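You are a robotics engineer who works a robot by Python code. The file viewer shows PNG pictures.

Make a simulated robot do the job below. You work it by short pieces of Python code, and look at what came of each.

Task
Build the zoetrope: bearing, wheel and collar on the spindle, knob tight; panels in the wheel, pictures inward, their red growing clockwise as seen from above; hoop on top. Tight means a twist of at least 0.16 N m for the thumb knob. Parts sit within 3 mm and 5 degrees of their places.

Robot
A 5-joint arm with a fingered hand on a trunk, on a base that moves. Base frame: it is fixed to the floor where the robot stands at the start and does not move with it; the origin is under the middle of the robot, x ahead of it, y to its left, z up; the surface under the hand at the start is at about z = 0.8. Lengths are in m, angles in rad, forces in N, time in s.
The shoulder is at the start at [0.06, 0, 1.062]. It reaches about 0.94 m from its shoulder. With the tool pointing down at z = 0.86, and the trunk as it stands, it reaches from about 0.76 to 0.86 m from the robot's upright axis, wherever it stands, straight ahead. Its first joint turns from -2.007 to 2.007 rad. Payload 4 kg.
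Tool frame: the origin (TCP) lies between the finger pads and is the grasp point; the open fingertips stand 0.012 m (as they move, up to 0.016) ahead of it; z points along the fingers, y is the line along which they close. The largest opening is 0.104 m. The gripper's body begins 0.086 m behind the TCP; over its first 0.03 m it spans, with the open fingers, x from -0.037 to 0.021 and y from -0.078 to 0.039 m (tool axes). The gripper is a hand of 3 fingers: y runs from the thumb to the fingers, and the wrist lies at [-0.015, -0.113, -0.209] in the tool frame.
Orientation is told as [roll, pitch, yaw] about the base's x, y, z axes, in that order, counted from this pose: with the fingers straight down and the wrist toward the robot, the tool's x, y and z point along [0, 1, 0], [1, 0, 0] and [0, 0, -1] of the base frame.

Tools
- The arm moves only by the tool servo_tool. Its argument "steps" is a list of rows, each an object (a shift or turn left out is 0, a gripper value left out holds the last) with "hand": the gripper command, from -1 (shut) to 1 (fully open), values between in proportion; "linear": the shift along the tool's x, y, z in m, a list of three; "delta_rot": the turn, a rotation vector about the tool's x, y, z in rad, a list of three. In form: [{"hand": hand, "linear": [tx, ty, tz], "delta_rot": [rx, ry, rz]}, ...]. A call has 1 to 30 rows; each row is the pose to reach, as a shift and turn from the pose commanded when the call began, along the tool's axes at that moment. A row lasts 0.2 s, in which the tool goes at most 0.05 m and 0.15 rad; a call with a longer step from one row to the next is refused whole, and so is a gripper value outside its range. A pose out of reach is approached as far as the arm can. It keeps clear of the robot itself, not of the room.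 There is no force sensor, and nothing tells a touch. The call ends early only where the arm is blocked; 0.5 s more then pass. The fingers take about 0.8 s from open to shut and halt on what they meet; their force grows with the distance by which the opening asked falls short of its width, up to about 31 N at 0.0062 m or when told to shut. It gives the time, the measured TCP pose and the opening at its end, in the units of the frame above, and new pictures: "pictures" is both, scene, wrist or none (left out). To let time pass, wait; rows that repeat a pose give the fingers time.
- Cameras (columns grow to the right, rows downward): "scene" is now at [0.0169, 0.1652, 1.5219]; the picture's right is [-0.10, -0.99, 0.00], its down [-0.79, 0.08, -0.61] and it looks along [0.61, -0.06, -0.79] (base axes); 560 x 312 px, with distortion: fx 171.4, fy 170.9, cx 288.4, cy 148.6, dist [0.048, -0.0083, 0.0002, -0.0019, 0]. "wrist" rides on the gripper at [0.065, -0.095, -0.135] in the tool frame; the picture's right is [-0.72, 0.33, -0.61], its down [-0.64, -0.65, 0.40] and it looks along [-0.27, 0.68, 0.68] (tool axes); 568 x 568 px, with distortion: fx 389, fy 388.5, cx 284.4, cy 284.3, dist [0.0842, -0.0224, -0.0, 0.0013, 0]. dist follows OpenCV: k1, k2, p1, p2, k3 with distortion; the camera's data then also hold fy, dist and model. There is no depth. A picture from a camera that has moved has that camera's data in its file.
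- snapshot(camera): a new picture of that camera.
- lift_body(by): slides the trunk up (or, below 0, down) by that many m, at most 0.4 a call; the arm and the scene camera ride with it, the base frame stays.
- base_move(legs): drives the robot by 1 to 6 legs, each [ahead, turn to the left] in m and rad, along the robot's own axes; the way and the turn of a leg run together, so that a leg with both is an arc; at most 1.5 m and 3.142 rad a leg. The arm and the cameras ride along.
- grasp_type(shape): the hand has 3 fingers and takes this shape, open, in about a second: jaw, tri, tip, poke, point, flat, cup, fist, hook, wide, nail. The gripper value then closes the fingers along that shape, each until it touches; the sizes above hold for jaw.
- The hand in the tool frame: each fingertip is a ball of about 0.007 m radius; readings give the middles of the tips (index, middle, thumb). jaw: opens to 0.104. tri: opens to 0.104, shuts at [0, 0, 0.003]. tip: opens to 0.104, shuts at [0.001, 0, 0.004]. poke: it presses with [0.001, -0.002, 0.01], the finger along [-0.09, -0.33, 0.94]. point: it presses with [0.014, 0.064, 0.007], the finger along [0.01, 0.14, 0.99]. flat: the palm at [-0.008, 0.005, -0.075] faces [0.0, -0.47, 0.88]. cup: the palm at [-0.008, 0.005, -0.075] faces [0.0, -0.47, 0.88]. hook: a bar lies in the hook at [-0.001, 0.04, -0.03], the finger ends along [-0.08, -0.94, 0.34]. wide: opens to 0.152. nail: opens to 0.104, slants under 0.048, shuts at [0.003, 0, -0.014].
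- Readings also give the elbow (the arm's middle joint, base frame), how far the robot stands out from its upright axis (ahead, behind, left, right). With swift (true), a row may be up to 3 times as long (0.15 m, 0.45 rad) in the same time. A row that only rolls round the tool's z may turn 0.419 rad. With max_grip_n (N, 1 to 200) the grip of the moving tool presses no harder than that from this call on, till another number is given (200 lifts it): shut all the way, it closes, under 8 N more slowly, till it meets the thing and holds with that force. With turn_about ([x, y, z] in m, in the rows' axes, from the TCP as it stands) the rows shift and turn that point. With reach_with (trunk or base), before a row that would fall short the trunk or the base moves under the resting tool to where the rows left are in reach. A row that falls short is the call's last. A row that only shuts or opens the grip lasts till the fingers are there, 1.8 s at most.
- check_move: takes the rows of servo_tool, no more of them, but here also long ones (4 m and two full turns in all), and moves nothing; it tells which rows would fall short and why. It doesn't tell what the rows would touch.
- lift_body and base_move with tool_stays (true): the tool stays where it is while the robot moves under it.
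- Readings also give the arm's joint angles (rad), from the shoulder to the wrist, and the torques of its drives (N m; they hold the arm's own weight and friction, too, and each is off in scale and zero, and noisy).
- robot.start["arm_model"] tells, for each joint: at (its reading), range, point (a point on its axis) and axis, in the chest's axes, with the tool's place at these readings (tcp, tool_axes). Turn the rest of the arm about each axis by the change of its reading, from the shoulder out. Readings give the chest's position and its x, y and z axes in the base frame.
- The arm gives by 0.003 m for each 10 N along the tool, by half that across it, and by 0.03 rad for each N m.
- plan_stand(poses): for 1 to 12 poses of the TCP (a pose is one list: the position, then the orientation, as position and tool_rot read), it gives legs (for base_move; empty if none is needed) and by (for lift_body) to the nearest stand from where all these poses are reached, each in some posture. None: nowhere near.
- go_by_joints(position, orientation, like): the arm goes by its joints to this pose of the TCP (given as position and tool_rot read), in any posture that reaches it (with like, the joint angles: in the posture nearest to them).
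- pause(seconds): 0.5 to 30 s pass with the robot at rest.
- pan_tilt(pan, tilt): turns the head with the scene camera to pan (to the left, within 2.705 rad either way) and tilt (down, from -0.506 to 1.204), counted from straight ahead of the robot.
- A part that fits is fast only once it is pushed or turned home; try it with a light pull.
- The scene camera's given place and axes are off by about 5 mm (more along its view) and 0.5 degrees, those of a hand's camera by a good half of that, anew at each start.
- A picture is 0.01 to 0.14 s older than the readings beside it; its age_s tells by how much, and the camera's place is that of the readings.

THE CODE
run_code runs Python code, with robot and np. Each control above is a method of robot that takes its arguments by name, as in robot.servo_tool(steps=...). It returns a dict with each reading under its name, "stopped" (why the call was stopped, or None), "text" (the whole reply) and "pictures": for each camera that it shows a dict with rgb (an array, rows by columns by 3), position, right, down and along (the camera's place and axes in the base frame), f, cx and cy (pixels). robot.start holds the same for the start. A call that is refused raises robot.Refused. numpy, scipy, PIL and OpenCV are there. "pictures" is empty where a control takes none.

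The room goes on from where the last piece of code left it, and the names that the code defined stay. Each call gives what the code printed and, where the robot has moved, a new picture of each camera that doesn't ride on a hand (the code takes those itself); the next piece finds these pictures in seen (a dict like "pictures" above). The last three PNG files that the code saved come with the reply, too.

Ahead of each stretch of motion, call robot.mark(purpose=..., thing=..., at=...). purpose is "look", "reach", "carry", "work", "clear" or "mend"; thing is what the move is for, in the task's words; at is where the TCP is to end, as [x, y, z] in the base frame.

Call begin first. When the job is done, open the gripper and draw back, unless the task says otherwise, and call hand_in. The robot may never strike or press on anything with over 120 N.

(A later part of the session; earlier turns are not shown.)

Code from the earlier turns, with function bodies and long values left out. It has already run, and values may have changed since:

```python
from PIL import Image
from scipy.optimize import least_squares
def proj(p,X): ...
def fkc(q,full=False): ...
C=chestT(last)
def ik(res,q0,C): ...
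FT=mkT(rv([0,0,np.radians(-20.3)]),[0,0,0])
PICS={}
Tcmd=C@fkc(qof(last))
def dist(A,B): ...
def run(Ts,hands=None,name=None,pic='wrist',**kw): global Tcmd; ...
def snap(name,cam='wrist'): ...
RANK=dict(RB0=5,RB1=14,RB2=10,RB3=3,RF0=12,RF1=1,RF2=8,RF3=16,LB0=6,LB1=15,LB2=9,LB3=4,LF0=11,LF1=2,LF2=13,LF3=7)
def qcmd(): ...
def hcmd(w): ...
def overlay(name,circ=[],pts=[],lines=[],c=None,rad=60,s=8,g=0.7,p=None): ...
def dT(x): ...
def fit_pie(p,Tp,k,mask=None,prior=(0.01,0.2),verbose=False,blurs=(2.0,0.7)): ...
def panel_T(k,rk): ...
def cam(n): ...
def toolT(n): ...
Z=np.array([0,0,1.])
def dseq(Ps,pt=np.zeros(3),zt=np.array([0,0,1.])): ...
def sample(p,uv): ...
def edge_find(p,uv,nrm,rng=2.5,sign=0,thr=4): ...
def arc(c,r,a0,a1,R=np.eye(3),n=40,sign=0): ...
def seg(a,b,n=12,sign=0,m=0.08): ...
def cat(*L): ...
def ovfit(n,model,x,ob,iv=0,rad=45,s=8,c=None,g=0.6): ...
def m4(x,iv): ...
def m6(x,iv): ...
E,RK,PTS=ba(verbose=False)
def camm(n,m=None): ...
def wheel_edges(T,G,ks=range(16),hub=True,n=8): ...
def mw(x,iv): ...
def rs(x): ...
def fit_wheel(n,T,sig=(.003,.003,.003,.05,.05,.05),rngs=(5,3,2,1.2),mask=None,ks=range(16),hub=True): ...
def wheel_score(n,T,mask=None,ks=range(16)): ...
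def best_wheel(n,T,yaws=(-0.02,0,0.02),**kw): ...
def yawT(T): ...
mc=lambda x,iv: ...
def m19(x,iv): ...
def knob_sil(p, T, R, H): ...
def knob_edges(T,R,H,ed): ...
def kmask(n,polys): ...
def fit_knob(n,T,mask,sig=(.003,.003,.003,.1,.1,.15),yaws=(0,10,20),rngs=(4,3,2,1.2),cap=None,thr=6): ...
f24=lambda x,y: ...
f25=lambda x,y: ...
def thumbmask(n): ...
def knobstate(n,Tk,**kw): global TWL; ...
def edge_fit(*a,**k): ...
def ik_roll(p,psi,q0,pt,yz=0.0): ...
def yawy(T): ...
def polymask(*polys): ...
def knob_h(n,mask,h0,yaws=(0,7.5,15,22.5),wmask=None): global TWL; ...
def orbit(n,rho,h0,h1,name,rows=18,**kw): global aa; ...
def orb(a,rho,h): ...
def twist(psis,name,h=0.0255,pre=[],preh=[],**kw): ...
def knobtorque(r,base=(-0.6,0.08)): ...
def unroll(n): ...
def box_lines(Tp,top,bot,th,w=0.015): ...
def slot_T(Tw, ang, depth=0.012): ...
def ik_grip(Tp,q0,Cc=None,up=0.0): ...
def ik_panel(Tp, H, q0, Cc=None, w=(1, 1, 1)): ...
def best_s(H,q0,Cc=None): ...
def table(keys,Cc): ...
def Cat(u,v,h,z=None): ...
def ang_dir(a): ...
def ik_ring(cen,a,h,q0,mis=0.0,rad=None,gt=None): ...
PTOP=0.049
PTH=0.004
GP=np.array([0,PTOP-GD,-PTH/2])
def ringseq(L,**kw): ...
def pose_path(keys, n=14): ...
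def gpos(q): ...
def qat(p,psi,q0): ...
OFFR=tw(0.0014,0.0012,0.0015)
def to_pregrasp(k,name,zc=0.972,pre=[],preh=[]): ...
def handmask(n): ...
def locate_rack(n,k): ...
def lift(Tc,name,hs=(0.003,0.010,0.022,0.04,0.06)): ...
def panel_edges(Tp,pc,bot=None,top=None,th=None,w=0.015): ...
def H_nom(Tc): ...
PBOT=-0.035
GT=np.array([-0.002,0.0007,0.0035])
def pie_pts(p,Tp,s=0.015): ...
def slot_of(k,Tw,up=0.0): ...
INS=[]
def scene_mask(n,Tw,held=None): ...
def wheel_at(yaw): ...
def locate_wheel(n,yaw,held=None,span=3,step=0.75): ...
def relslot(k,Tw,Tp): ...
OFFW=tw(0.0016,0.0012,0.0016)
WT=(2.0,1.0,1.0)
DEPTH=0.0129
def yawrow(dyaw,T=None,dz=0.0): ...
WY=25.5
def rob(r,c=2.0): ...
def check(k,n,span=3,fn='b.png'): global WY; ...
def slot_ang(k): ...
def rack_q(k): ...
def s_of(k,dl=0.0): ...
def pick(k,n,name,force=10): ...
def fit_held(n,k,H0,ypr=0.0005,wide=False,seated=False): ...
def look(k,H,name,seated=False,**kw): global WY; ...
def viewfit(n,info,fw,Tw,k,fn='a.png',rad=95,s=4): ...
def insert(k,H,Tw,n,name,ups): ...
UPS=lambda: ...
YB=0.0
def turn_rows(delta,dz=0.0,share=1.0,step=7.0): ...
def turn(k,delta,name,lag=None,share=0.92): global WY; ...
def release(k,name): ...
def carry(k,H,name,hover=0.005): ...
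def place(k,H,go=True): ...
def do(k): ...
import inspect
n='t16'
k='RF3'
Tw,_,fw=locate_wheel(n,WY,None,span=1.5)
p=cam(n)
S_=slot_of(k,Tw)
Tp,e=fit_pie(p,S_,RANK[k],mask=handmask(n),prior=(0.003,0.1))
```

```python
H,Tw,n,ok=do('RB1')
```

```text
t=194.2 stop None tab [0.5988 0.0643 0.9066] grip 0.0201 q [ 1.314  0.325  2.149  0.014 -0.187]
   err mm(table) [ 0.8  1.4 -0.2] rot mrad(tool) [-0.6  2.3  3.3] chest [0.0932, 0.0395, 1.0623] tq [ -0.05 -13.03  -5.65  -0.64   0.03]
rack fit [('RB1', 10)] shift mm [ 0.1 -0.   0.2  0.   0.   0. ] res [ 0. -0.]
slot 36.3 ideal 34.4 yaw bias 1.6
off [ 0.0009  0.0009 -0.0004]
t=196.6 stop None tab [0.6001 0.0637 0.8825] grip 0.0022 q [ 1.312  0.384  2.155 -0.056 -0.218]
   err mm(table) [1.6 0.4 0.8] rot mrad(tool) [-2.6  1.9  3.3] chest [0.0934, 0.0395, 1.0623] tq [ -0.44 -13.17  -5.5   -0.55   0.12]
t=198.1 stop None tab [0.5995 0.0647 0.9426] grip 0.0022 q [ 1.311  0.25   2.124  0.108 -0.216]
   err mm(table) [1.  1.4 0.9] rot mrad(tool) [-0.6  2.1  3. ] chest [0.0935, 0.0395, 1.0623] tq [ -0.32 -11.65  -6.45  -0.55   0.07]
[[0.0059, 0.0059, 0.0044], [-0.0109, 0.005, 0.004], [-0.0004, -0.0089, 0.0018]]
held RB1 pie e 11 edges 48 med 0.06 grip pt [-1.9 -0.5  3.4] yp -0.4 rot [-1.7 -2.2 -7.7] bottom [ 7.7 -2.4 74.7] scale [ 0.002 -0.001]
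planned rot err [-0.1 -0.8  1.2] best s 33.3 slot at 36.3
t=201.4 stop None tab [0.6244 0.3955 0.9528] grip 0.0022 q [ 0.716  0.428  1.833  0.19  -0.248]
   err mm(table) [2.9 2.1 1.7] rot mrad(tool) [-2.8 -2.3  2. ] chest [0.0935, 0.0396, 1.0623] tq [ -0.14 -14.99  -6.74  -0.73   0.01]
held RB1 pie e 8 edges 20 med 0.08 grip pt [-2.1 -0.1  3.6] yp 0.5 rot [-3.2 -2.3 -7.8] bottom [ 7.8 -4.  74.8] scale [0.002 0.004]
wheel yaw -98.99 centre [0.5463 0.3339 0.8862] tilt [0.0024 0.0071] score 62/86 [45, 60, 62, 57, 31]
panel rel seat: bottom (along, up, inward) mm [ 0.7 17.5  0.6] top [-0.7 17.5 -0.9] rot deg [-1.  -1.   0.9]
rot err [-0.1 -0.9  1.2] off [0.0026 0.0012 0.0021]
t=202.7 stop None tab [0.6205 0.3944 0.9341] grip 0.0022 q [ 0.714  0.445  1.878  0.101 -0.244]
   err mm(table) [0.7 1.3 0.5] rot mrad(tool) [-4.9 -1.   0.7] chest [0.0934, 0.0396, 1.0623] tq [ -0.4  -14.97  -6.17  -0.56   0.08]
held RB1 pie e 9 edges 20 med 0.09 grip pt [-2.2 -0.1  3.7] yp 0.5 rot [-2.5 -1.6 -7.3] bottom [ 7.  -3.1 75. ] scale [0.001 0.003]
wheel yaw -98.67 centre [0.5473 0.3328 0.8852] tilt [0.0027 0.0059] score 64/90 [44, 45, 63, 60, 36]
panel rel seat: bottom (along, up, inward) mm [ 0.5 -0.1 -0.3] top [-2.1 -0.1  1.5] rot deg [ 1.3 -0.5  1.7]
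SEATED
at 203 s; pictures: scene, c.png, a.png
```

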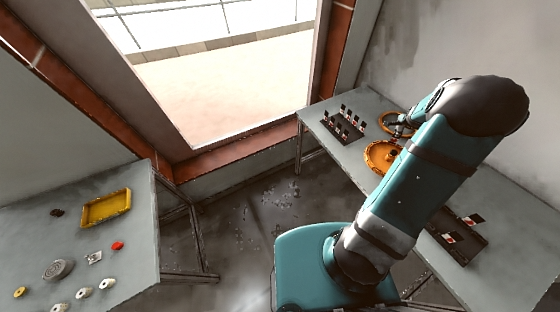

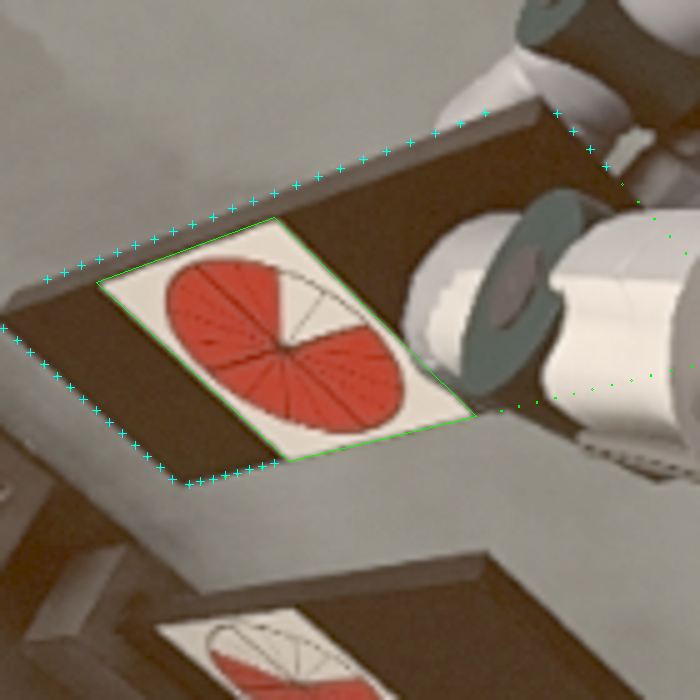

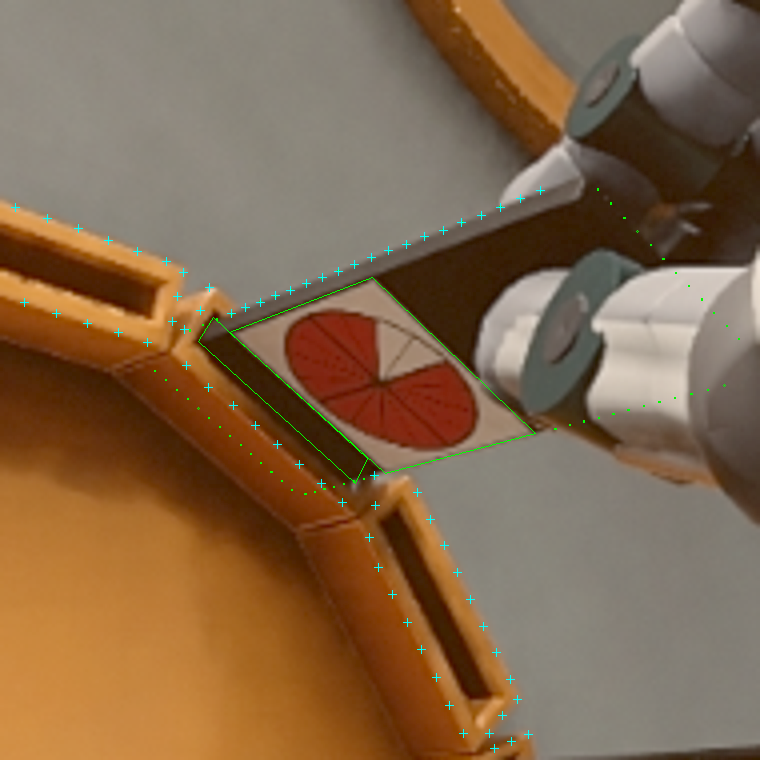

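```python
am=robot.start['arm_model']
print([ (j['range']) for j in am['joints']] if 'joints' in am else am)
for k in ['RF0','RB2','RF2']:
    Tp=panel_T(k,RK);Tp[:3,3]-=OFFR
    for dl in (-3,0,3):
        Tc=Tp@dT([0,0,0,0,np.radians(dl),0])
        out=[]
        for u in (0.06,0.027,0.0):
            q,e=ik_grip(Tc,rack_q(k),up=u);out.append((np.round(q,3).tolist(),round(e*1e3,2)))
        print(k,dl,out)
print(OFFR,OFFW,slot_ang('RF0'))
```

```text
{'at': [0.0178, 0.43319, 0.0, 1.60239, 0.0, 0.46024, -0.01449], 'range': [[-1.95477, 1.95477], [-0.31416, 2.70526], [0.0, 0.0], [0.03491, 2.56563], [0.0, 0.0], [-2.00713, 2.00713], [-3.00197, 3.00197]], 'point': [[0.06, -0.0001, -0.0999], [0.06, -0.0001, 0.0001], [0.1027, -0.0008, 0.0925], [0.2363, -0.0032, 0.2924], [0.3545, -0.0053, 0.275], [0.57, -0.0091, 0.1669], [0.6121, -0.0099, 0.111]], 'axis': [[0.0, 0.0001, -1.0], [0.0177, 0.9998, 0.0001], [0.0, 0.0, 0.0], [0.0177, 0.9998, 0.0001], [0.0, 0.0, 0.0], [0.0177, 0.9998, 0.0001], [0.6017, -0.0106, -0.7986]], 'slides': [False, False, False, False, False, False, False], 'tcp': [0.6835, 0.0034, -0.0425], 'tool_axes': [[0.0062, 0.9999, -0.0086], [1.0, -0.0062, 0.0], [-0.0001, -0.0086, -1.0]]}
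RF0 -3 [([1.235, -0.061, 2.529, 0.028, -0.024], np.float64(0.0)), ([1.235, 0.039, 2.556, -0.099, -0.024], np.float64(0.0)), ([1.235, 0.132, 2.566, -0.2, -0.024], np.float64(0.48))]
RF0 0 [([1.229, -0.061, 2.528, 0.027, -0.082], np.float64(0.0)), ([1.229, 0.039, 2.555, -0.1, -0.082], np.float64(0.0)), ([1.229, 0.131, 2.566, -0.202, -0.082], np.float64(0.32))]
RF0 3 [([1.223, -0.062, 2.529, 0.024, -0.14], np.float64(0.0)), ([1.223, 0.039, 2.555, -0.103, -0.14], np.float64(0.0)), ([1.223, 0.131, 2.566, -0.205, -0.14], np.float64(0.45))]
RB2 -3 [([1.419, 0.276, 2.101, 0.103, -0.255], np.float64(0.0)), ([1.419, 0.345, 2.121, 0.014, -0.255], np.float64(0.0)), ([1.419, 0.407, 2.13, -0.057, -0.255], np.float64(0.0))]
RB2 0 [([1.414, 0.274, 2.107, 0.09, -0.316], np.float64(0.0)), ([1.414, 0.343, 2.127, 0.001, -0.316], np.float64(0.0)), ([1.414, 0.405, 2.136, -0.071, -0.316], np.float64(0.0))]
RB2 3 [([1.409, 0.271, 2.116, 0.073, -0.377], np.float64(0.0)), ([1.409, 0.341, 2.136, -0.016, -0.377], np.float64(0.0)), ([1.409, 0.404, 2.145, -0.088, -0.377], np.float64(0.0))]
RF2 -3 [([1.486, -0.011, 2.483, -0.005, -0.341], np.float64(0.0)), ([1.486, 0.085, 2.507, -0.125, -0.341], np.float64(0.0)), ([1.486, 0.172, 2.519, -0.224, -0.341], np.float64(0.0))]
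RF2 0 [([1.48, -0.014, 2.492, -0.022, -0.401], np.float64(0.0)), ([1.48, 0.083, 2.516, -0.144, -0.401], np.float64(0.0)), ([1.48, 0.172, 2.527, -0.243, -0.401], np.float64(0.0))]
RF2 3 [([1.474, -0.017, 2.502, -0.043, -0.461], np.float64(0.0)), ([1.474, 0.082, 2.526, -0.166, -0.461], np.float64(0.0)), ([1.474, 0.171, 2.537, -0.266, -0.461], np.float64(0.0))]
[0.0017 0.0006 0.0015] [0.0019 0.0006 0.0016] 81.32987844415948
at 203 s; pictures: none, as the robot has not moved
```

```python
print(GT,GP,YB,WT)
PITCH=0.0
def ik_grip(Tp,q0,Cc=None,up=0.0):
    Cc=C if Cc is None else Cc
    g=(Tp@np.r_[GP,1])[:3]+up*Z; n=-(Tp@dT([0,0,0,np.radians(PITCH),0,0]))[:3,2]
    return ik(lambda T:np.r_[T[:3,3]+T[:3,:3]@GT-g,0.3*(T[:3,1]-n)],q0,Cc)
k='RF0'
for PITCH in (-1.5,1.5):
    Tp=panel_T(k,RK);Tp[:3,3]-=OFFR
    print(PITCH,[np.round(ik_grip(Tp,rack_q(k),up=u)[0],3) for u in (0.027,0)], s_of(k))
PITCH=0.0
```

```text
[-0.002   0.0007  0.0035] [ 0.     0.037 -0.002] 0.0 (2.0, 1.0, 1.0)
-1.5 [array([ 1.229,  0.044,  2.536, -0.059, -0.082]), array([ 1.229,  0.133,  2.549, -0.161, -0.082])] 27.9767610102339
1.5 [array([ 1.229,  0.039,  2.566, -0.132, -0.082]), array([ 1.229,  0.137,  2.566, -0.225, -0.082])] 27.97167745330812
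at 203 s; pictures: none, as the robot has not moved
```

```python
turn('RB1',29.0-slot_ang('RF0'),'t14')
release('RB1','r14')
print(WY, slot_ang('RF0'))
```

```text
phi -9 -> 25 q [ 0.91  0.38  2.09 -0.14  0.63]
t=205.0 stop None tab [0.6371 0.3056 0.9344] grip 0.0017 q [ 0.915  0.38   2.082 -0.134  0.632]
   err mm(table) [-0.   1.7  1. ] rot mrad(tool) [-2.6  0.6  1.1] chest [0.0934, 0.0396, 1.0623] tq [ -0.01 -13.42  -5.28  -0.62   0.06]
[[0.0059, 0.0059, 0.0044], [-0.0109, 0.005, 0.004], [0.0004, -0.0105, 0.0025]]
wheel yaw -149.35 centre [0.5464 0.3318 0.8865] tilt [ 0.0097 -0.0189] score 85/98 [23, 22, 23, 36, 40, 38, 84, 80, 81, 44, 47, 24, 24]
turn error 1.6
t=206.9 stop None tab [0.6386 0.3039 0.9639] grip 0.0209 q [ 0.915  0.321  2.063 -0.054  0.63 ]
   err mm(table) [1.4 0.  0.5] rot mrad(tool) [-1.8  1.7 -0.7] chest [0.0934, 0.0396, 1.0623] tq [ -0.46 -12.7   -6.51  -0.75   0.01]
wheel yaw -149.72 centre [0.5474 0.3329 0.8853] tilt [0.0061 0.    ] score 83/99 [83, 80, 82, 43, 46]
pie e 11 panel rel seat: bottom (along, up, inward) mm [ 0.1 -2.7 -1.3] top [ 0.  -2.7  1.8] rot deg [ 2.  -0.1  0. ]
-149.7249898885689 30.27501011143113
at 207 s; pictures: scene, a.png, b.png
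```

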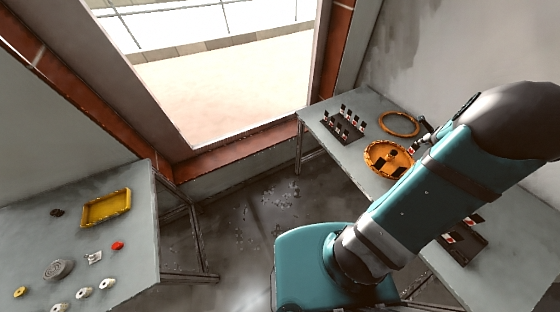

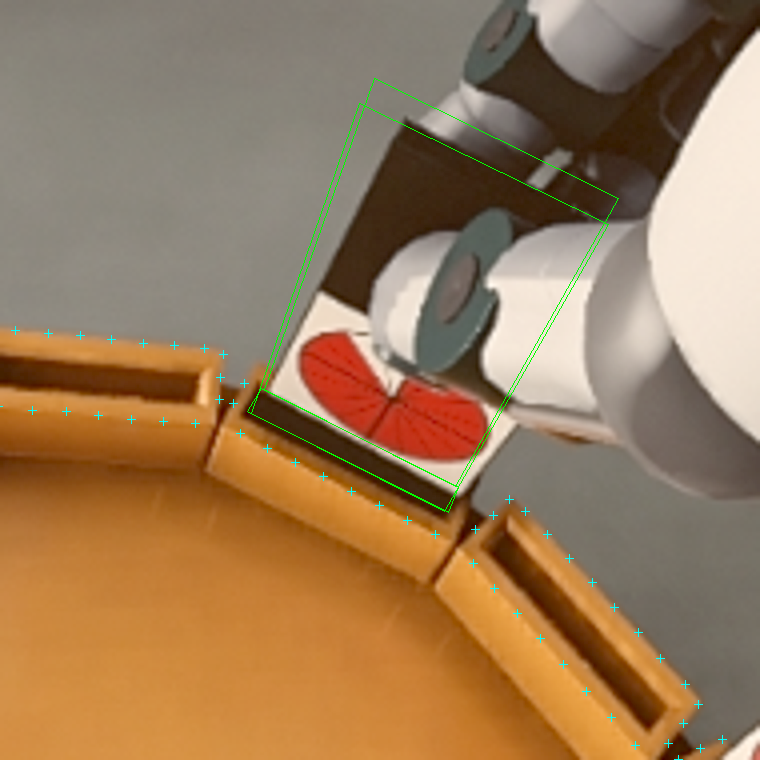

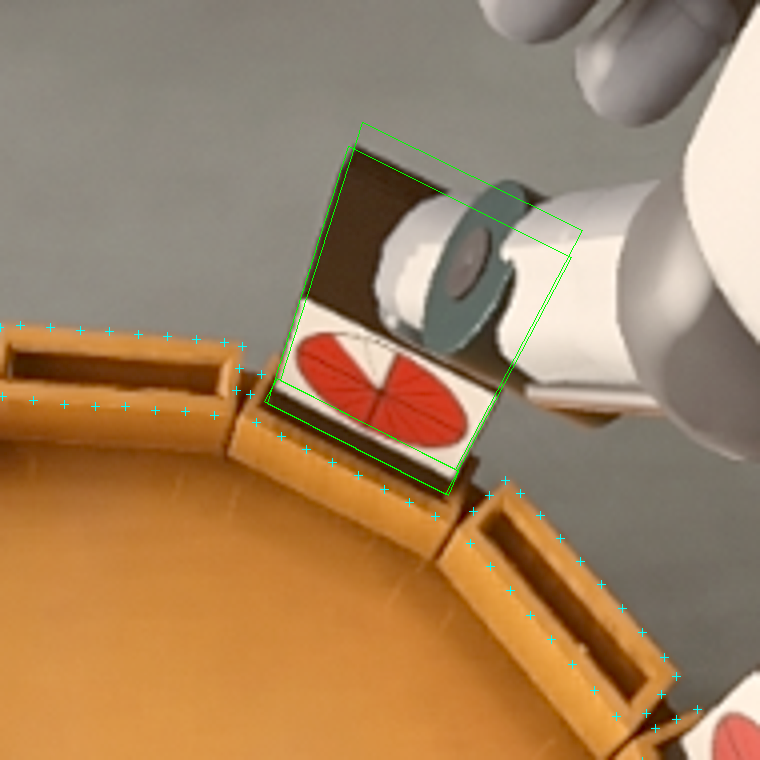

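```python
im=cam('r14')['rgb'];x0,y0=190,300
Image.fromarray((255*(im[y0:y0+170,x0:x0+200]/255.)**0.6).astype(np.uint8)).resize((1400,1190),Image.BICUBIC).save('a.png')
```

```text
at 207 s; pictures: a.png
```

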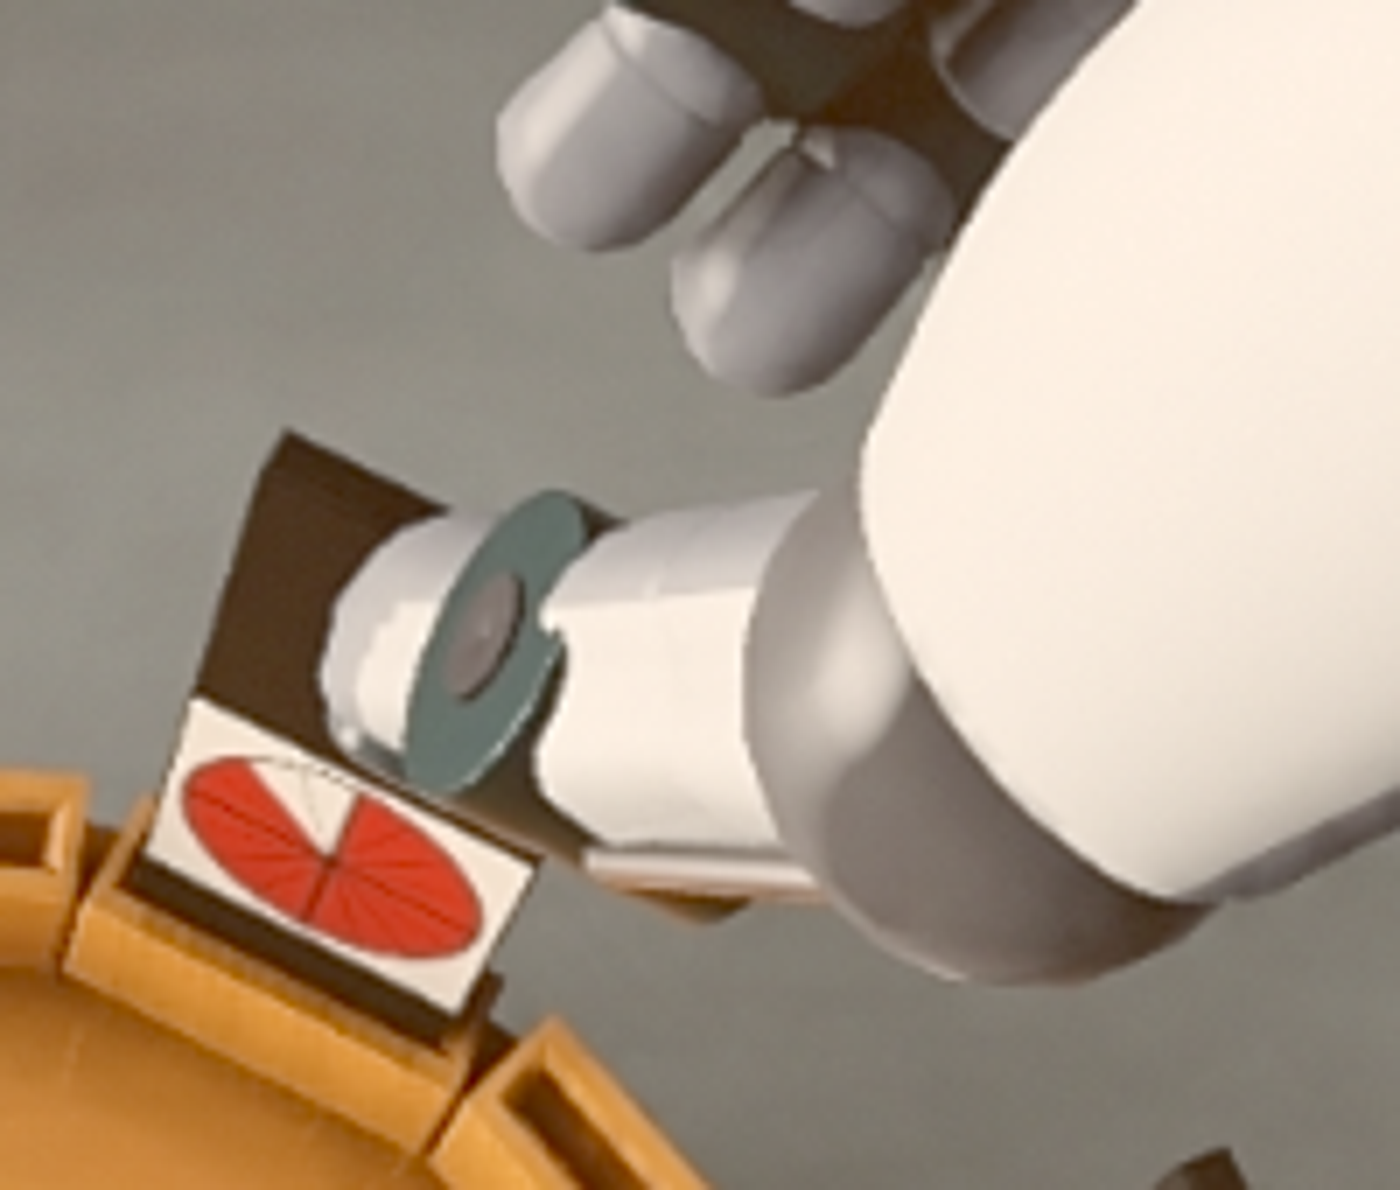

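```python
def fit_seated(n,k,Tw,upsig=0.0003,fn=None,verbose=True):
    p=camm(n,handmask(n)|False);m=p['mask'];S_=slot_of(k,Tw)
    Tp,e=fit_pie(p,S_,RANK[k],mask=m,prior=(0.003,0.06));pts=pie_pts(p,Tp)
    B=dT([0,PBOT,-PTH/2,0,0,0]);Bi=np.linalg.inv(B)
    pose=lambda x:S_@B@dT(x)@Bi
    sig=np.array([0.0007,upsig,0.0005,0.04,0.02,0.04]);x=np.zeros(6);ok=None
    def edges(T):
        V=lambda a,b,c:(T@[a,b,c,1])[:3];c=(np.linalg.inv(T)@np.r_[p['position'],1])[:3];w=0.015
        zl=-PTH if c[0]<-w else 0; zr=-PTH if c[0]>w else 0
        return cat(seg(V(-w,PTOP,zl),V(-w,0.017,zl),14),seg(V(w,0.017,zr),V(w,PTOP,zr),14),seg(V(w,PTOP,-PTH),V(-w,PTOP,-PTH),20))
    for rng in (0,4,2,1.2):
        if rng:
            P,Tg,sg=edges(pose(x));uv=proj(p,P);t=proj(p,P+1e-4*Tg)-uv;t/=np.linalg.norm(t,axis=1)[:,None];nn=np.c_[t[:,1],-t[:,0]]
            ed,ok,gm=edge_find(p,uv,nn,rng,0,8);ok&=m[np.clip(uv[:,1].round().astype(int),0,567),np.clip(uv[:,0].round().astype(int),0,567)]
        def res(y):
            T=pose(y*sig);r=[((pie_pts(p,T)-pts)/np.array([.2,.4,.4,.4,.4])[:,None]).ravel(),y]
            if rng: r.append(rob(((proj(p,edges(T)[0])-ed)*nn).sum(1)[ok]/0.6))
            return np.concatenate(r)
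        s=least_squares(res,x/sig);x=s.x*sig
    T=pose(x);D=np.linalg.inv(S_)@T;t=(D@[0,PTOP,-PTH/2,1])[:3]-[0,PTOP,-PTH/2]
    if verbose: print('seated',RANK[k],'pie e %.0f'%e,'edges',ok.sum(),'bottom',np.round(x[:3]*1e3,1),'top',np.round(t*1e3,1),'rot',np.round(np.degrees(x[3:]),1),'pie res',np.round(np.abs(s.fun[:10]).max(),1))
    if fn:
        c=proj(p,T[:3,3]+0.01*Z)
        Image.fromarray(overlay(n,circ=[],pts=list(ed[ok]),lines=[proj(p,L) for L in box_lines(T,PTOP,PBOT+DEPTH,PTH)],c=tuple(int(v) for v in c),rad=60,s=6,g=.6)).save(fn)
    return T,t
for n,k in (('r16','RF3'),('t14','RB1'),('r14','RB1')):
    Tw,_,_=locate_wheel(n,{'r16':-98.67,'t14':-149.4,'r14':-149.7}[n],None,span=0.75)
    fit_seated(n,k,Tw,fn='a.png')
fit_seated('r14','RF3',Tw,fn='b.png')
print(list(PICS)[-40:])
```

```text
wheel yaw -98.69 centre [0.5455 0.3341 0.8851] tilt [ 0.0014 -0.0007] score 67/80 [58, 57, 67]
seated 16 pie e 11 edges 26 bottom [-0.1 -0.1  0. ] top [ 0.2 -0.1  0.2] rot [ 0.1 -0.  -0.2] pie res 0.8
wheel yaw -149.31 centre [0.5463 0.3318 0.8865] tilt [ 0.0096 -0.0193] score 82/97 [81, 81, 45]
seated 14 pie e 11 edges 16 bottom [-0.3 -0.  -0.6] top [ 5.1 -0.3  3.5] rot [ 2.8  0.1 -3.7] pie res 0.9
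wheel yaw -149.68 centre [0.5475 0.3328 0.8852] tilt [ 0.0068 -0.0015] score 82/97 [81, 81, 81]
seated 14 pie e 11 edges 22 bottom [ 0.  -0.1 -0.1] top [ 0.4 -0.2  3.2] rot [ 2.3  0.  -0.2] pie res 1.3
seated 16 pie e 13 edges 48 bottom [ 0.1 -0.3 -0.1] top [ 0.4 -0.3  0.5] rot [ 0.4 -0.  -0.2] pie res 1.9
['w46', 'w47', 'w48', 'w49', 'w50', 'w51', 'p5a', 'p5g', 'p5b', 'p5c', 'p5d', 'p5e', 'p5f', 'p5h', 'p5i', 'p3a', 'p3b', 'p3c', 'p3c2', 'p3d', 'p3f', 'p3i', 'p1a', 'p1b', 'p1c', 'p1c2', 'p1d', 'p1i', 'p16a', 'p16b', 'p16c', 'p16d', 't16', 'r16', 'p14a', 'p14b', 'p14c', 'p14d', 't14', 'r14']
at 207 s; pictures: a.png, b.png
```

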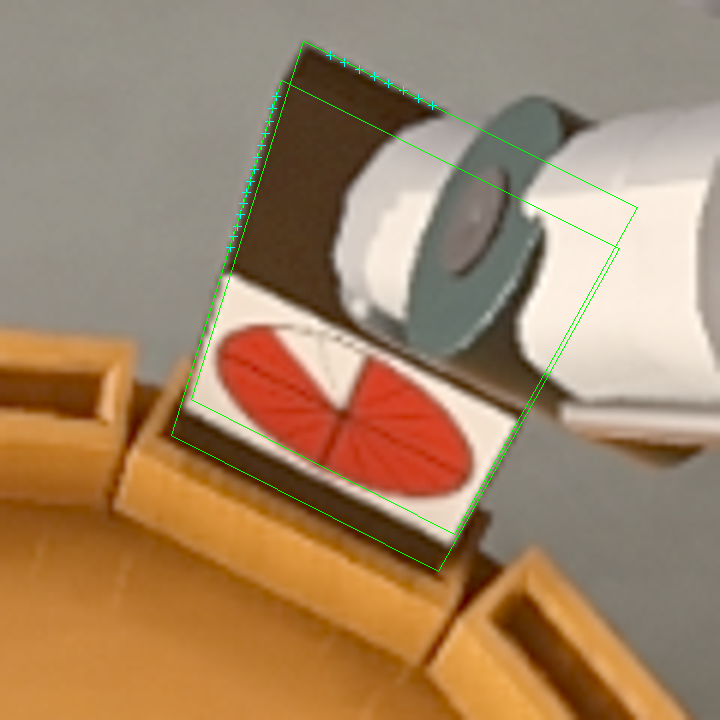

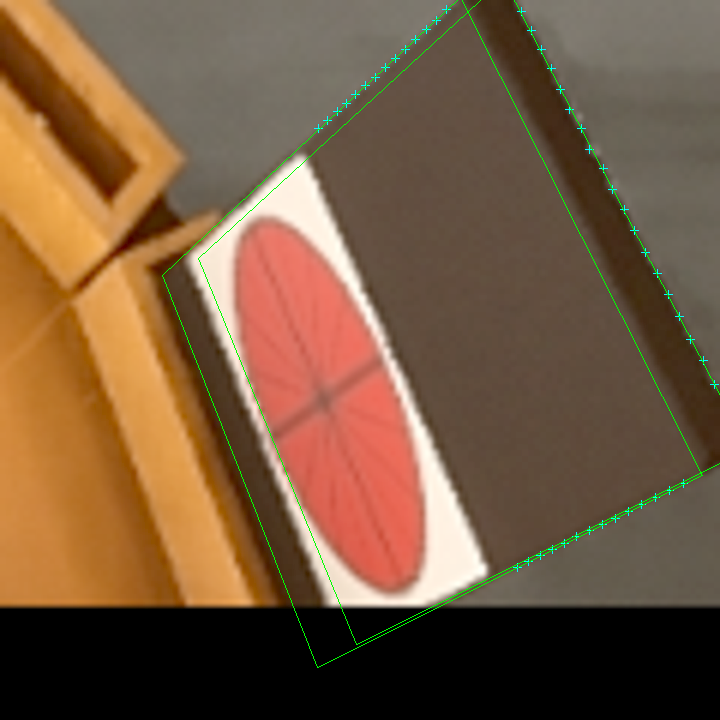

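```python
snap('r14b','wrist')
Tw,_,_=locate_wheel('r14b',WY,None,span=0.75)
fit_seated('r14b','RB1',Tw,fn='a.png');
```

```text
wheel yaw -149.69 centre [0.5475 0.3329 0.8852] tilt [ 0.0068 -0.0008] score 82/97 [82, 82, 82]
seated 14 pie e 10 edges 22 bottom [ 0.  -0.1 -0.1] top [ 0.4 -0.2  3.2] rot [ 2.3  0.1 -0.3] pie res 1.3
at 207 s; pictures: a.png
```

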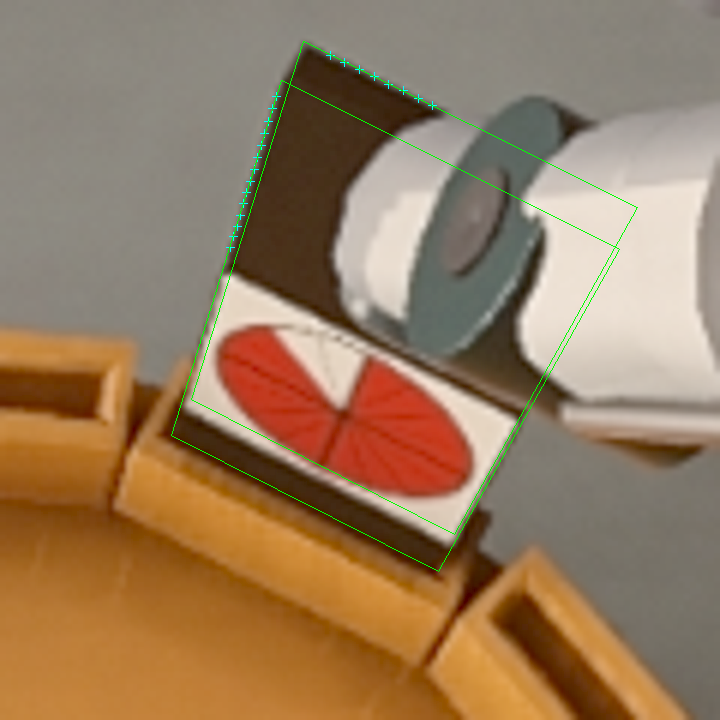

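```python
def hand_shift(d,T0=None,q=None,pt=None):
    T0=Tcmd if T0 is None else T0;q=qcmd() if q is None else q;pt=GT if pt is None else pt
    g=(T0@np.r_[pt,1])[:3]+d;y=T0[:3,1]
    q,e=ik(lambda T:np.r_[T[:3,3]+T[:3,:3]@pt-g,0.3*(T[:3,1]-y)],q,C)
    return C@fkc(q)
n='r14b';k='RB1';S_=slot_of(k,Tw);th=PICS[n]['tips'][2]
cur=(np.linalg.inv(S_)@toolT(n)@np.r_[th,1])[:3];print('thumb in slot frame',cur,th)
tg=[np.array([cur[0]*0.6,PTOP+0.002,0.0145]),np.array([cur[0]*0.5,PTOP-0.005,0.0125]),np.array([cur[0]*0.5,PTOP-0.005,0.0085]),np.array([cur[0]*0.5,PTOP-0.004,0.0072]),np.array([cur[0]*0.5,PTOP+0.003,0.008]),np.array([cur[0]*0.5,PTOP+0.018,0.012])]
Ts=[hand_shift(S_[:3,:3]@(t-cur),pt=th) for t in tg]
print([np.round(dist(a,b),3) for a,b in zip([Tcmd]+Ts[:-1],Ts)])
robot.mark(purpose='mend',thing='panel with 14 red sectors',at=list(map(float,Ts[3][:3,3])))
run(Ts,name='r14c')
Tw,WY,_=locate_wheel('r14c',WY,None,span=0.75)
fit_seated('r14c','RB1',Tw,fn='a.png');
```

```text
thumb in slot frame [0.0038 0.0647 0.019 ] [-0.0005 -0.0195  0.0032]
[array([0.014, 0.001]), array([0.007, 0.001]), array([0.004, 0.004]), array([0.002, 0.001]), array([0.007, 0.001]), array([0.016, 0.004])]
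t=208.5 stop None tab [0.6473 0.3052 0.9667] grip 0.0209 q [ 0.918  0.333  2.032 -0.031  0.623]
   err mm(table) [2.9 1.2 1. ] rot mrad(tool) [ 0.4 -0.9 -3. ] chest [0.0935, 0.0395, 1.0623] tq [ -0.67 -13.67  -6.64  -0.69   0.08]
wheel yaw -149.73 centre [0.5459 0.3336 0.8859] tilt [0.0042 0.    ] score 80/95 [79, 76, 77]
seated 14 pie e 11 edges 18 bottom [-0.1 -0.1  0.2] top [ 0.4 -0.2 -1.7] rot [-1.3  0.1 -0.3] pie res 1.3
at 208 s; pictures: scene, a.png
```

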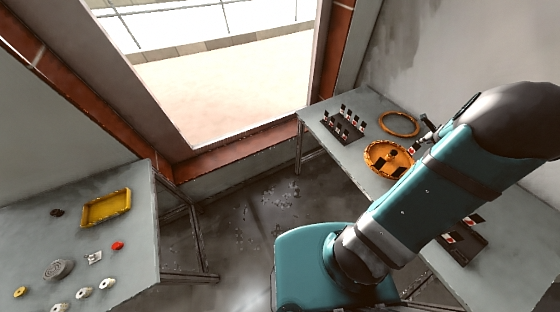

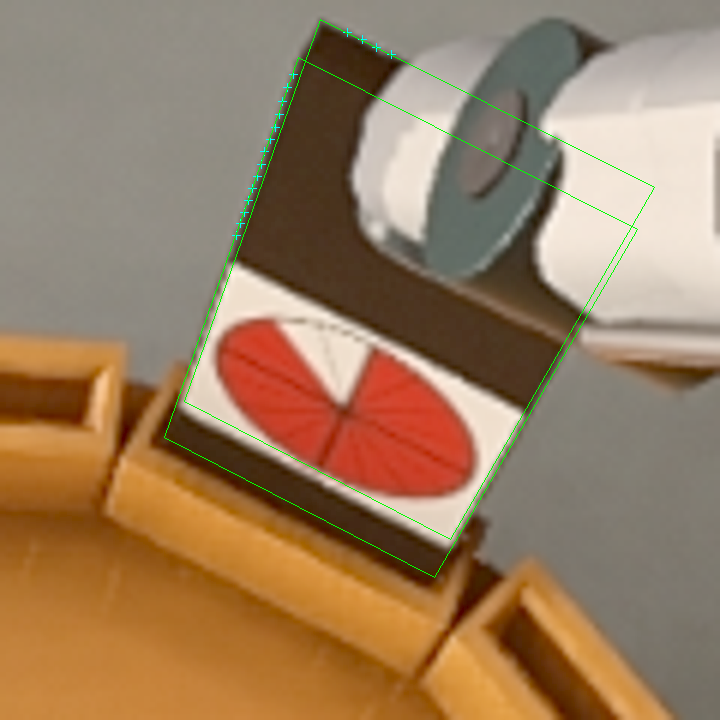

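```python
snap('r14d','wrist')
Tw,_,_=locate_wheel('r14d',WY,None,span=0.75)
fit_seated('r14d','RB1',Tw);
for n,k,y in (('p5i','RB0',None),('p3i','RB3',None),('p1i','RF1',None)):
    pass
```

```text
wheel yaw -149.72 centre [0.5459 0.3336 0.8859] tilt [ 0.0045 -0.0001] score 80/95 [80, 77, 78]
seated 14 pie e 12 edges 18 bottom [-0.1 -0.1  0.2] top [ 0.3 -0.2 -1.7] rot [-1.2  0.1 -0.3] pie res 1.3
at 208 s; pictures: none, as the robot has not moved
```

```python
LEAN=None
def turn(k,delta,name,lag=None,share=0.92):
    global WY,LEAN
    lag=(2.9+0.025*max(0,abs(delta)-20)) if lag is None else lag
    Ts=turn_rows(delta+np.sign(delta)*lag,dz=-0.0003,share=share)
    robot.mark(purpose='work',thing='wheel',at=list(map(float,Ts[-1][:3,3])))
    r=run(Ts,name=name,max_grip_n=2.5);print(r['fingertips'])
    WY+=delta;w0=WY
    if k not in INS: INS.append(k)
    Tw,WY,fw=locate_wheel(name,WY,None,span=4.5);print('turn error %.1f'%(WY-w0))
    T,t=fit_seated(name,k,Tw,fn='a.png');LEAN=slot_of(k,Tw)[:3,:3]@np.array([t[0]*0.6,0,t[2]])
def release(k,name,fix=True):
    global WY,LEAN
    d=np.zeros(3);pre=[];ph=[]
    if fix and LEAN is not None and abs(LEAN@slot_of(k,wheel_at(WY))[:3,2])>0.0015:
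        d=-0.85*LEAN;d[2]=0;pre=[hand_shift(d)];ph=[-1];print('set upright by',FT[:3,:3].T@d)
    LEAN=None
    Ts=[hand_shift(d),hand_shift(d+0.009*Z),hand_shift(d+0.030*Z)]
    robot.mark(purpose='clear',thing='panel with %d red sectors'%RANK[k],at=list(map(float,Ts[-1][:3,3])))
    r=run(pre+Ts,ph+[hcmd(0.022)]*3,name=name)
    if k not in INS: INS.append(k)
    Tw,WY,fw=locate_wheel(name,WY,None,span=1.5)
    fit_seated(name,k,Tw,upsig=0.002,fn='b.png')
PITCH=-1.5
H,Tw,n,ok=do('RF0')
PITCH=0.0
```

```text
t=210.8 stop None tab [0.4783 0.1194 0.9074] grip 0.0209 q [ 1.227  0.045  2.531 -0.058 -0.077]
   err mm(table) [1.  2.3 0.4] rot mrad(tool) [0.  1.9 4.2] chest [0.0933, 0.0396, 1.0623] tq [ 0.14 -8.   -5.43 -0.49  0.04]
rack fit [('RF0', 11), ('RF2', 12)] shift mm [ 0.5  0.7  0.4 -0.  -0.2  1. ] res [ 0.   0.  -0.1 -0. ]
slot 30.3 ideal 28.0 yaw bias 1.9
off [ 0.0006  0.0015 -0.0002]
t=213.3 stop None tab [0.4795 0.1189 0.8825] grip 0.0004 q [ 1.225  0.129  2.539 -0.15  -0.115]
   err mm(table) [1.5 1.9 0.9] rot mrad(tool) [1.1 4.1 3.8] chest [0.0933, 0.0395, 1.0623] tq [ 0.15 -8.01 -4.5  -0.57  0.06]
t=214.8 stop None tab [0.479  0.1176 0.9432] grip 0.0004 q [ 1.225 -0.052  2.496  0.075 -0.115]
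   err mm(table) [0.9 0.5 1.6] rot mrad(tool) [1.1 3.9 3.8] chest [0.0934, 0.0395, 1.0623] tq [-0.62 -6.17 -6.36 -0.63  0.05]
[[0.0072, 0.0046, 0.0051], [-0.011, 0.0057, 0.0043], [-0.0001, -0.0092, 0.0026]]
held RF0 pie e 11 edges 34 med 0.32 grip pt [-1.5 -1.9  3.5] yp -0.8 rot [-0.5 -0.6 -5.1] bottom [ 5.  -2.5 75.2] scale [ 0.    -0.003]
planned rot err [ 0.   0.2 -0.3] best s 31.1 slot at 30.3
t=218.3 stop None tab [0.6328 0.3843 0.9511] grip 0.0004 q [ 0.744  0.443  1.799  0.239 -0.136]
   err mm(table) [ 2.7  0.9 -0.3] rot mrad(tool) [-1.  -1.4  1.6] chest [0.0933, 0.0395, 1.0623] tq [ -0.42 -15.44  -6.71  -0.72   0.15]
held RF0 pie e 7 edges 22 med 0.08 grip pt [-2.2 -1.4  4.2] yp -1.0 rot [-1.9 -1.6 -4.7] bottom [ 3.8 -3.6 75.9] scale [0.001 0.002]
wheel yaw -149.86 centre [0.5464 0.3334 0.8857] tilt [0.0013 0.0039] score 60/85 [47, 58, 59, 59, 40]
panel rel seat: bottom (along, up, inward) mm [ 1.4 16.1  1.2] top [ 1.4 16.1 -0.4] rot deg [-1.1 -0.7  0. ]
rot err [-0.  -0.3  0.4] off [0.0013 0.0007 0.001 ]
t=219.7 stop None tab [0.6304 0.3865 0.9359] grip 0.0004 q [ 0.74   0.461  1.836  0.161 -0.143]
   err mm(table) [1.7 1.8 0.6] rot mrad(tool) [-1.1 -2.7 -1.1] chest [0.0934, 0.0396, 1.0623] tq [ -0.36 -15.65  -6.65  -0.74   0.1 ]
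held RF0 pie e 9 edges 22 med 0.07 grip pt [-2.1 -1.5  3.9] yp -1.0 rot [-1.8 -1.7 -4.4] bottom [ 3.4 -3.7 75.7] scale [0.    0.001]
wheel yaw -150.03 centre [0.5475 0.3321 0.8846] tilt [0.0051 0.0064] score 64/86 [51, 63, 62, 53, 39]
panel rel seat: bottom (along, up, inward) mm [-0.1  0.4  0.2] top [-1.1  0.4  1.1] rot deg [ 0.6 -0.3  0.7]
SEATED
at 220 s; pictures: scene, c.png, a.png
```

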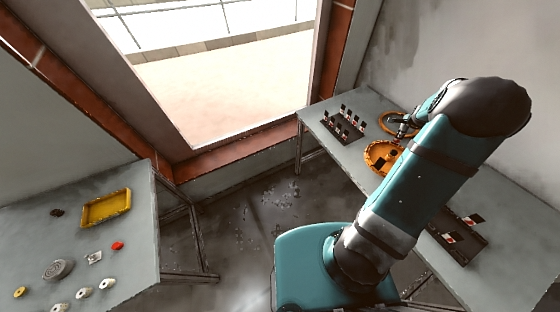

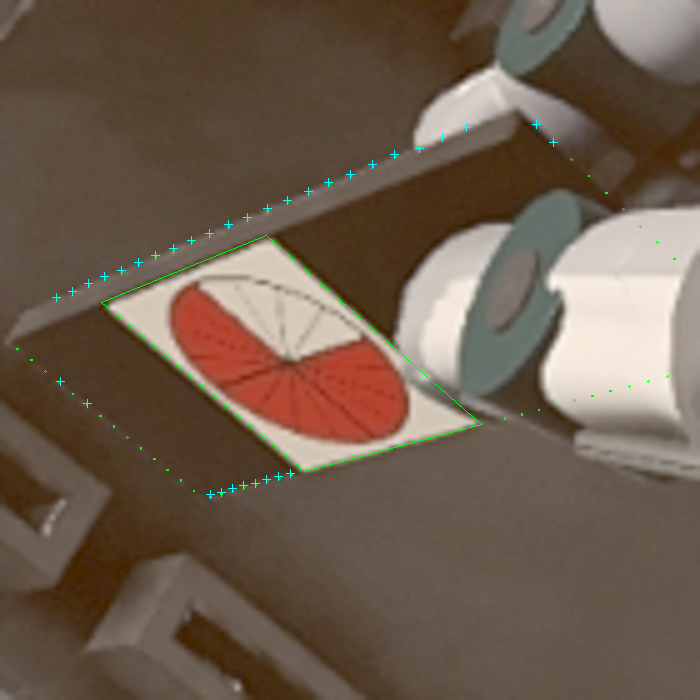

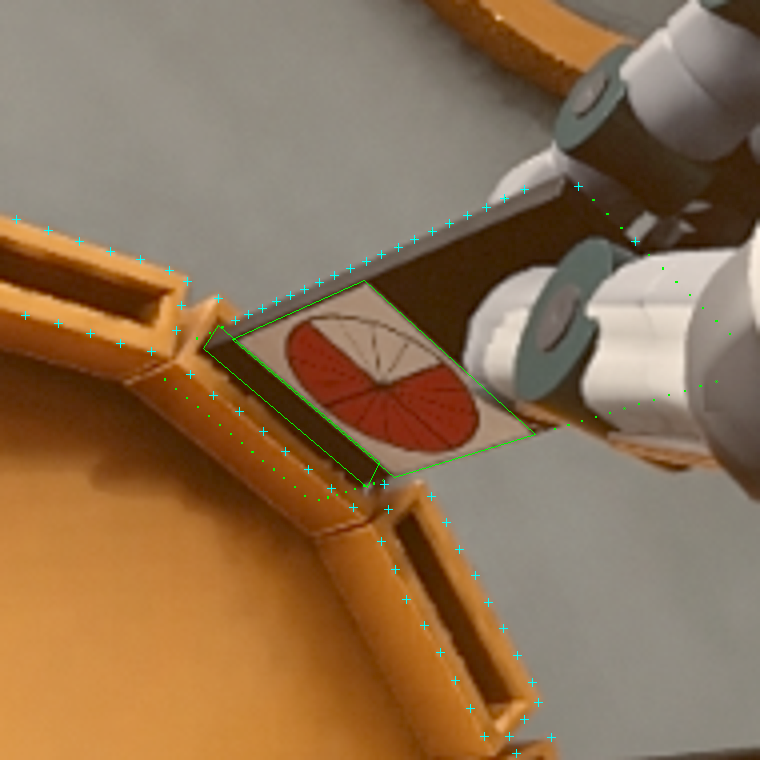

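```python
turn('RF0',41.7-slot_ang('RB2'),'t12')
release('RF0','r12')
print(WY, slot_ang('RB2'))
```

```text
phi -5 -> 16 q [0.88 0.42 1.96 0.04 0.42]
t=221.6 stop None tab [0.6456 0.3246 0.9349] grip 0.0004 q [0.876 0.419 1.948 0.049 0.426]
   err mm(table) [ 2.2  1.  -0.2] rot mrad(tool) [-2.5  0.8 -2. ] chest [0.0934, 0.0396, 1.0623] tq [  0.09 -14.12  -6.05  -0.48   0.05]
[[0.0067, 0.0045, 0.0041], [-0.011, 0.0057, 0.0043], [0.001, -0.0115, 0.0042]]
wheel yaw -182.05 centre [0.5456 0.3331 0.8856] tilt [ 0.005  -0.0042] score 79/94 [22, 24, 28, 32, 41, 46, 65, 79, 79, 72, 36, 35, 31]
turn error 1.2
seated 12 pie e 12 edges 15 bottom [-0.5 -0.1 -0.5] top [ 6.8 -0.4 -0. ] rot [ 0.4  0.  -5. ] pie res 1.1
t=223.5 stop None tab [0.6444 0.3251 0.9654] grip 0.0225 q [0.878 0.365 1.93  0.12  0.422]
   err mm(table) [1.1 1.4 0.3] rot mrad(tool) [-2.5 -0.2 -2. ] chest [0.0935, 0.0396, 1.0623] tq [ -0.69 -13.55  -6.75  -0.64   0.07]
wheel yaw -182.81 centre [0.5469 0.3336 0.8848] tilt [ 0.0037 -0.0002] score 82/94 [81, 81, 77, 42, 42]
seated 12 pie e 11 edges 24 bottom [-0.  -1.2 -0.3] top [ 0.4 -1.2 -0.2] rot [ 0.1 -0.  -0.3] pie res 1.0
-182.81068364977585 42.189316350224146
at 223 s; pictures: scene, a.png, b.png
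```

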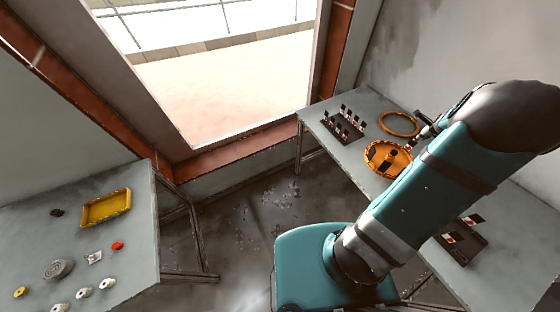

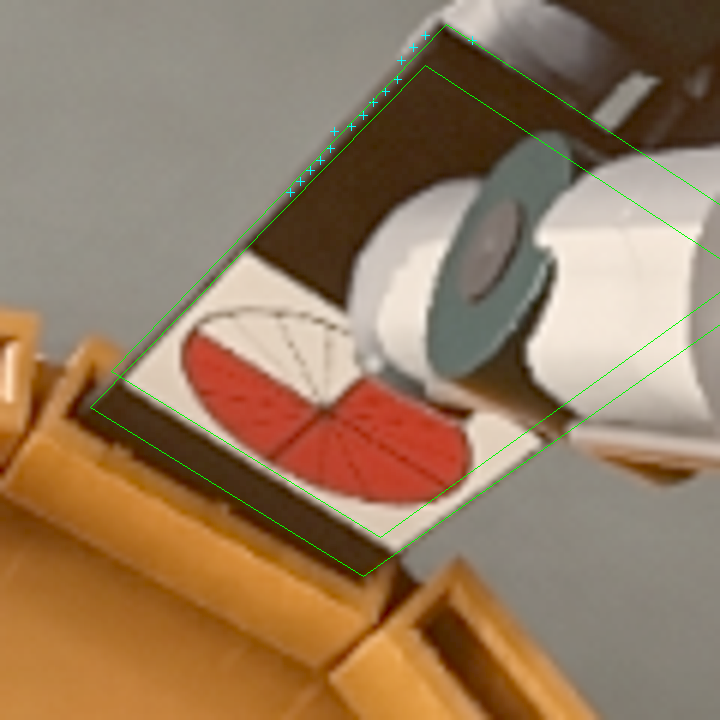

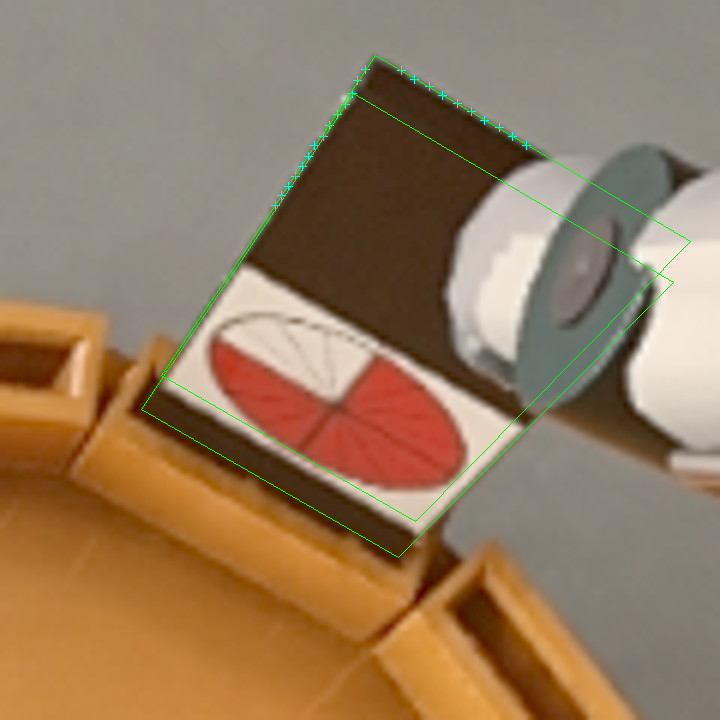

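```python
H,Tw,n,ok=do('RB2')
```

```text
t=225.9 stop None tab [0.6002 0.0078 0.9077] grip 0.0225 q [ 1.412  0.344  2.122  0.    -0.312]
   err mm(table) [1.4 0.8 1.1] rot mrad(tool) [-4.9  1.3  1.2] chest [0.0932, 0.0395, 1.0623] tq [ -0.01 -12.53  -6.02  -0.66   0.06]
rack fit [('RB2', 12)] shift mm [1.4 0.1 0.3 0.  0.  0. ] res [-0. -0.]
slot 42.2 ideal 41.7 yaw bias 0.4
off [0.0012 0.0009 0.0007]
t=228.1 stop None tab [0.6006 0.0095 0.8813] grip 0.0006 q [ 1.41   0.405  2.129 -0.065 -0.319]
   err mm(table) [1.6 2.1 0.9] rot mrad(tool) [-2.6  0.   2.4] chest [0.0934, 0.0395, 1.0623] tq [ -0.28 -12.94  -5.24  -0.67   0.11]
t=229.6 stop None tab [0.5997 0.0082 0.9394] grip 0.0007 q [ 1.412  0.276  2.101  0.091 -0.321]
   err mm(table) [ 0.7  0.8 -1. ] rot mrad(tool) [-2.6  0.2  2.4] chest [0.0935, 0.0395, 1.0623] tq [ -0.26 -12.61  -6.18  -0.52   0.07]
[[0.0056, 0.0047, 0.0028], [-0.0115, 0.003, 0.0021], [-0.0003, -0.0027, 0.0008]]
held RB2 pie e 11 edges 6 med 0.44 grip pt [-5.2  2.8 -9.8] yp 2.0 rot [ -4.7  -4.4 -11.1] bottom [ 8.8 -2.6 60.6] scale [0.156 0.03 ]
CHECK GRIP
at 230 s; pictures: scene, c.png
```

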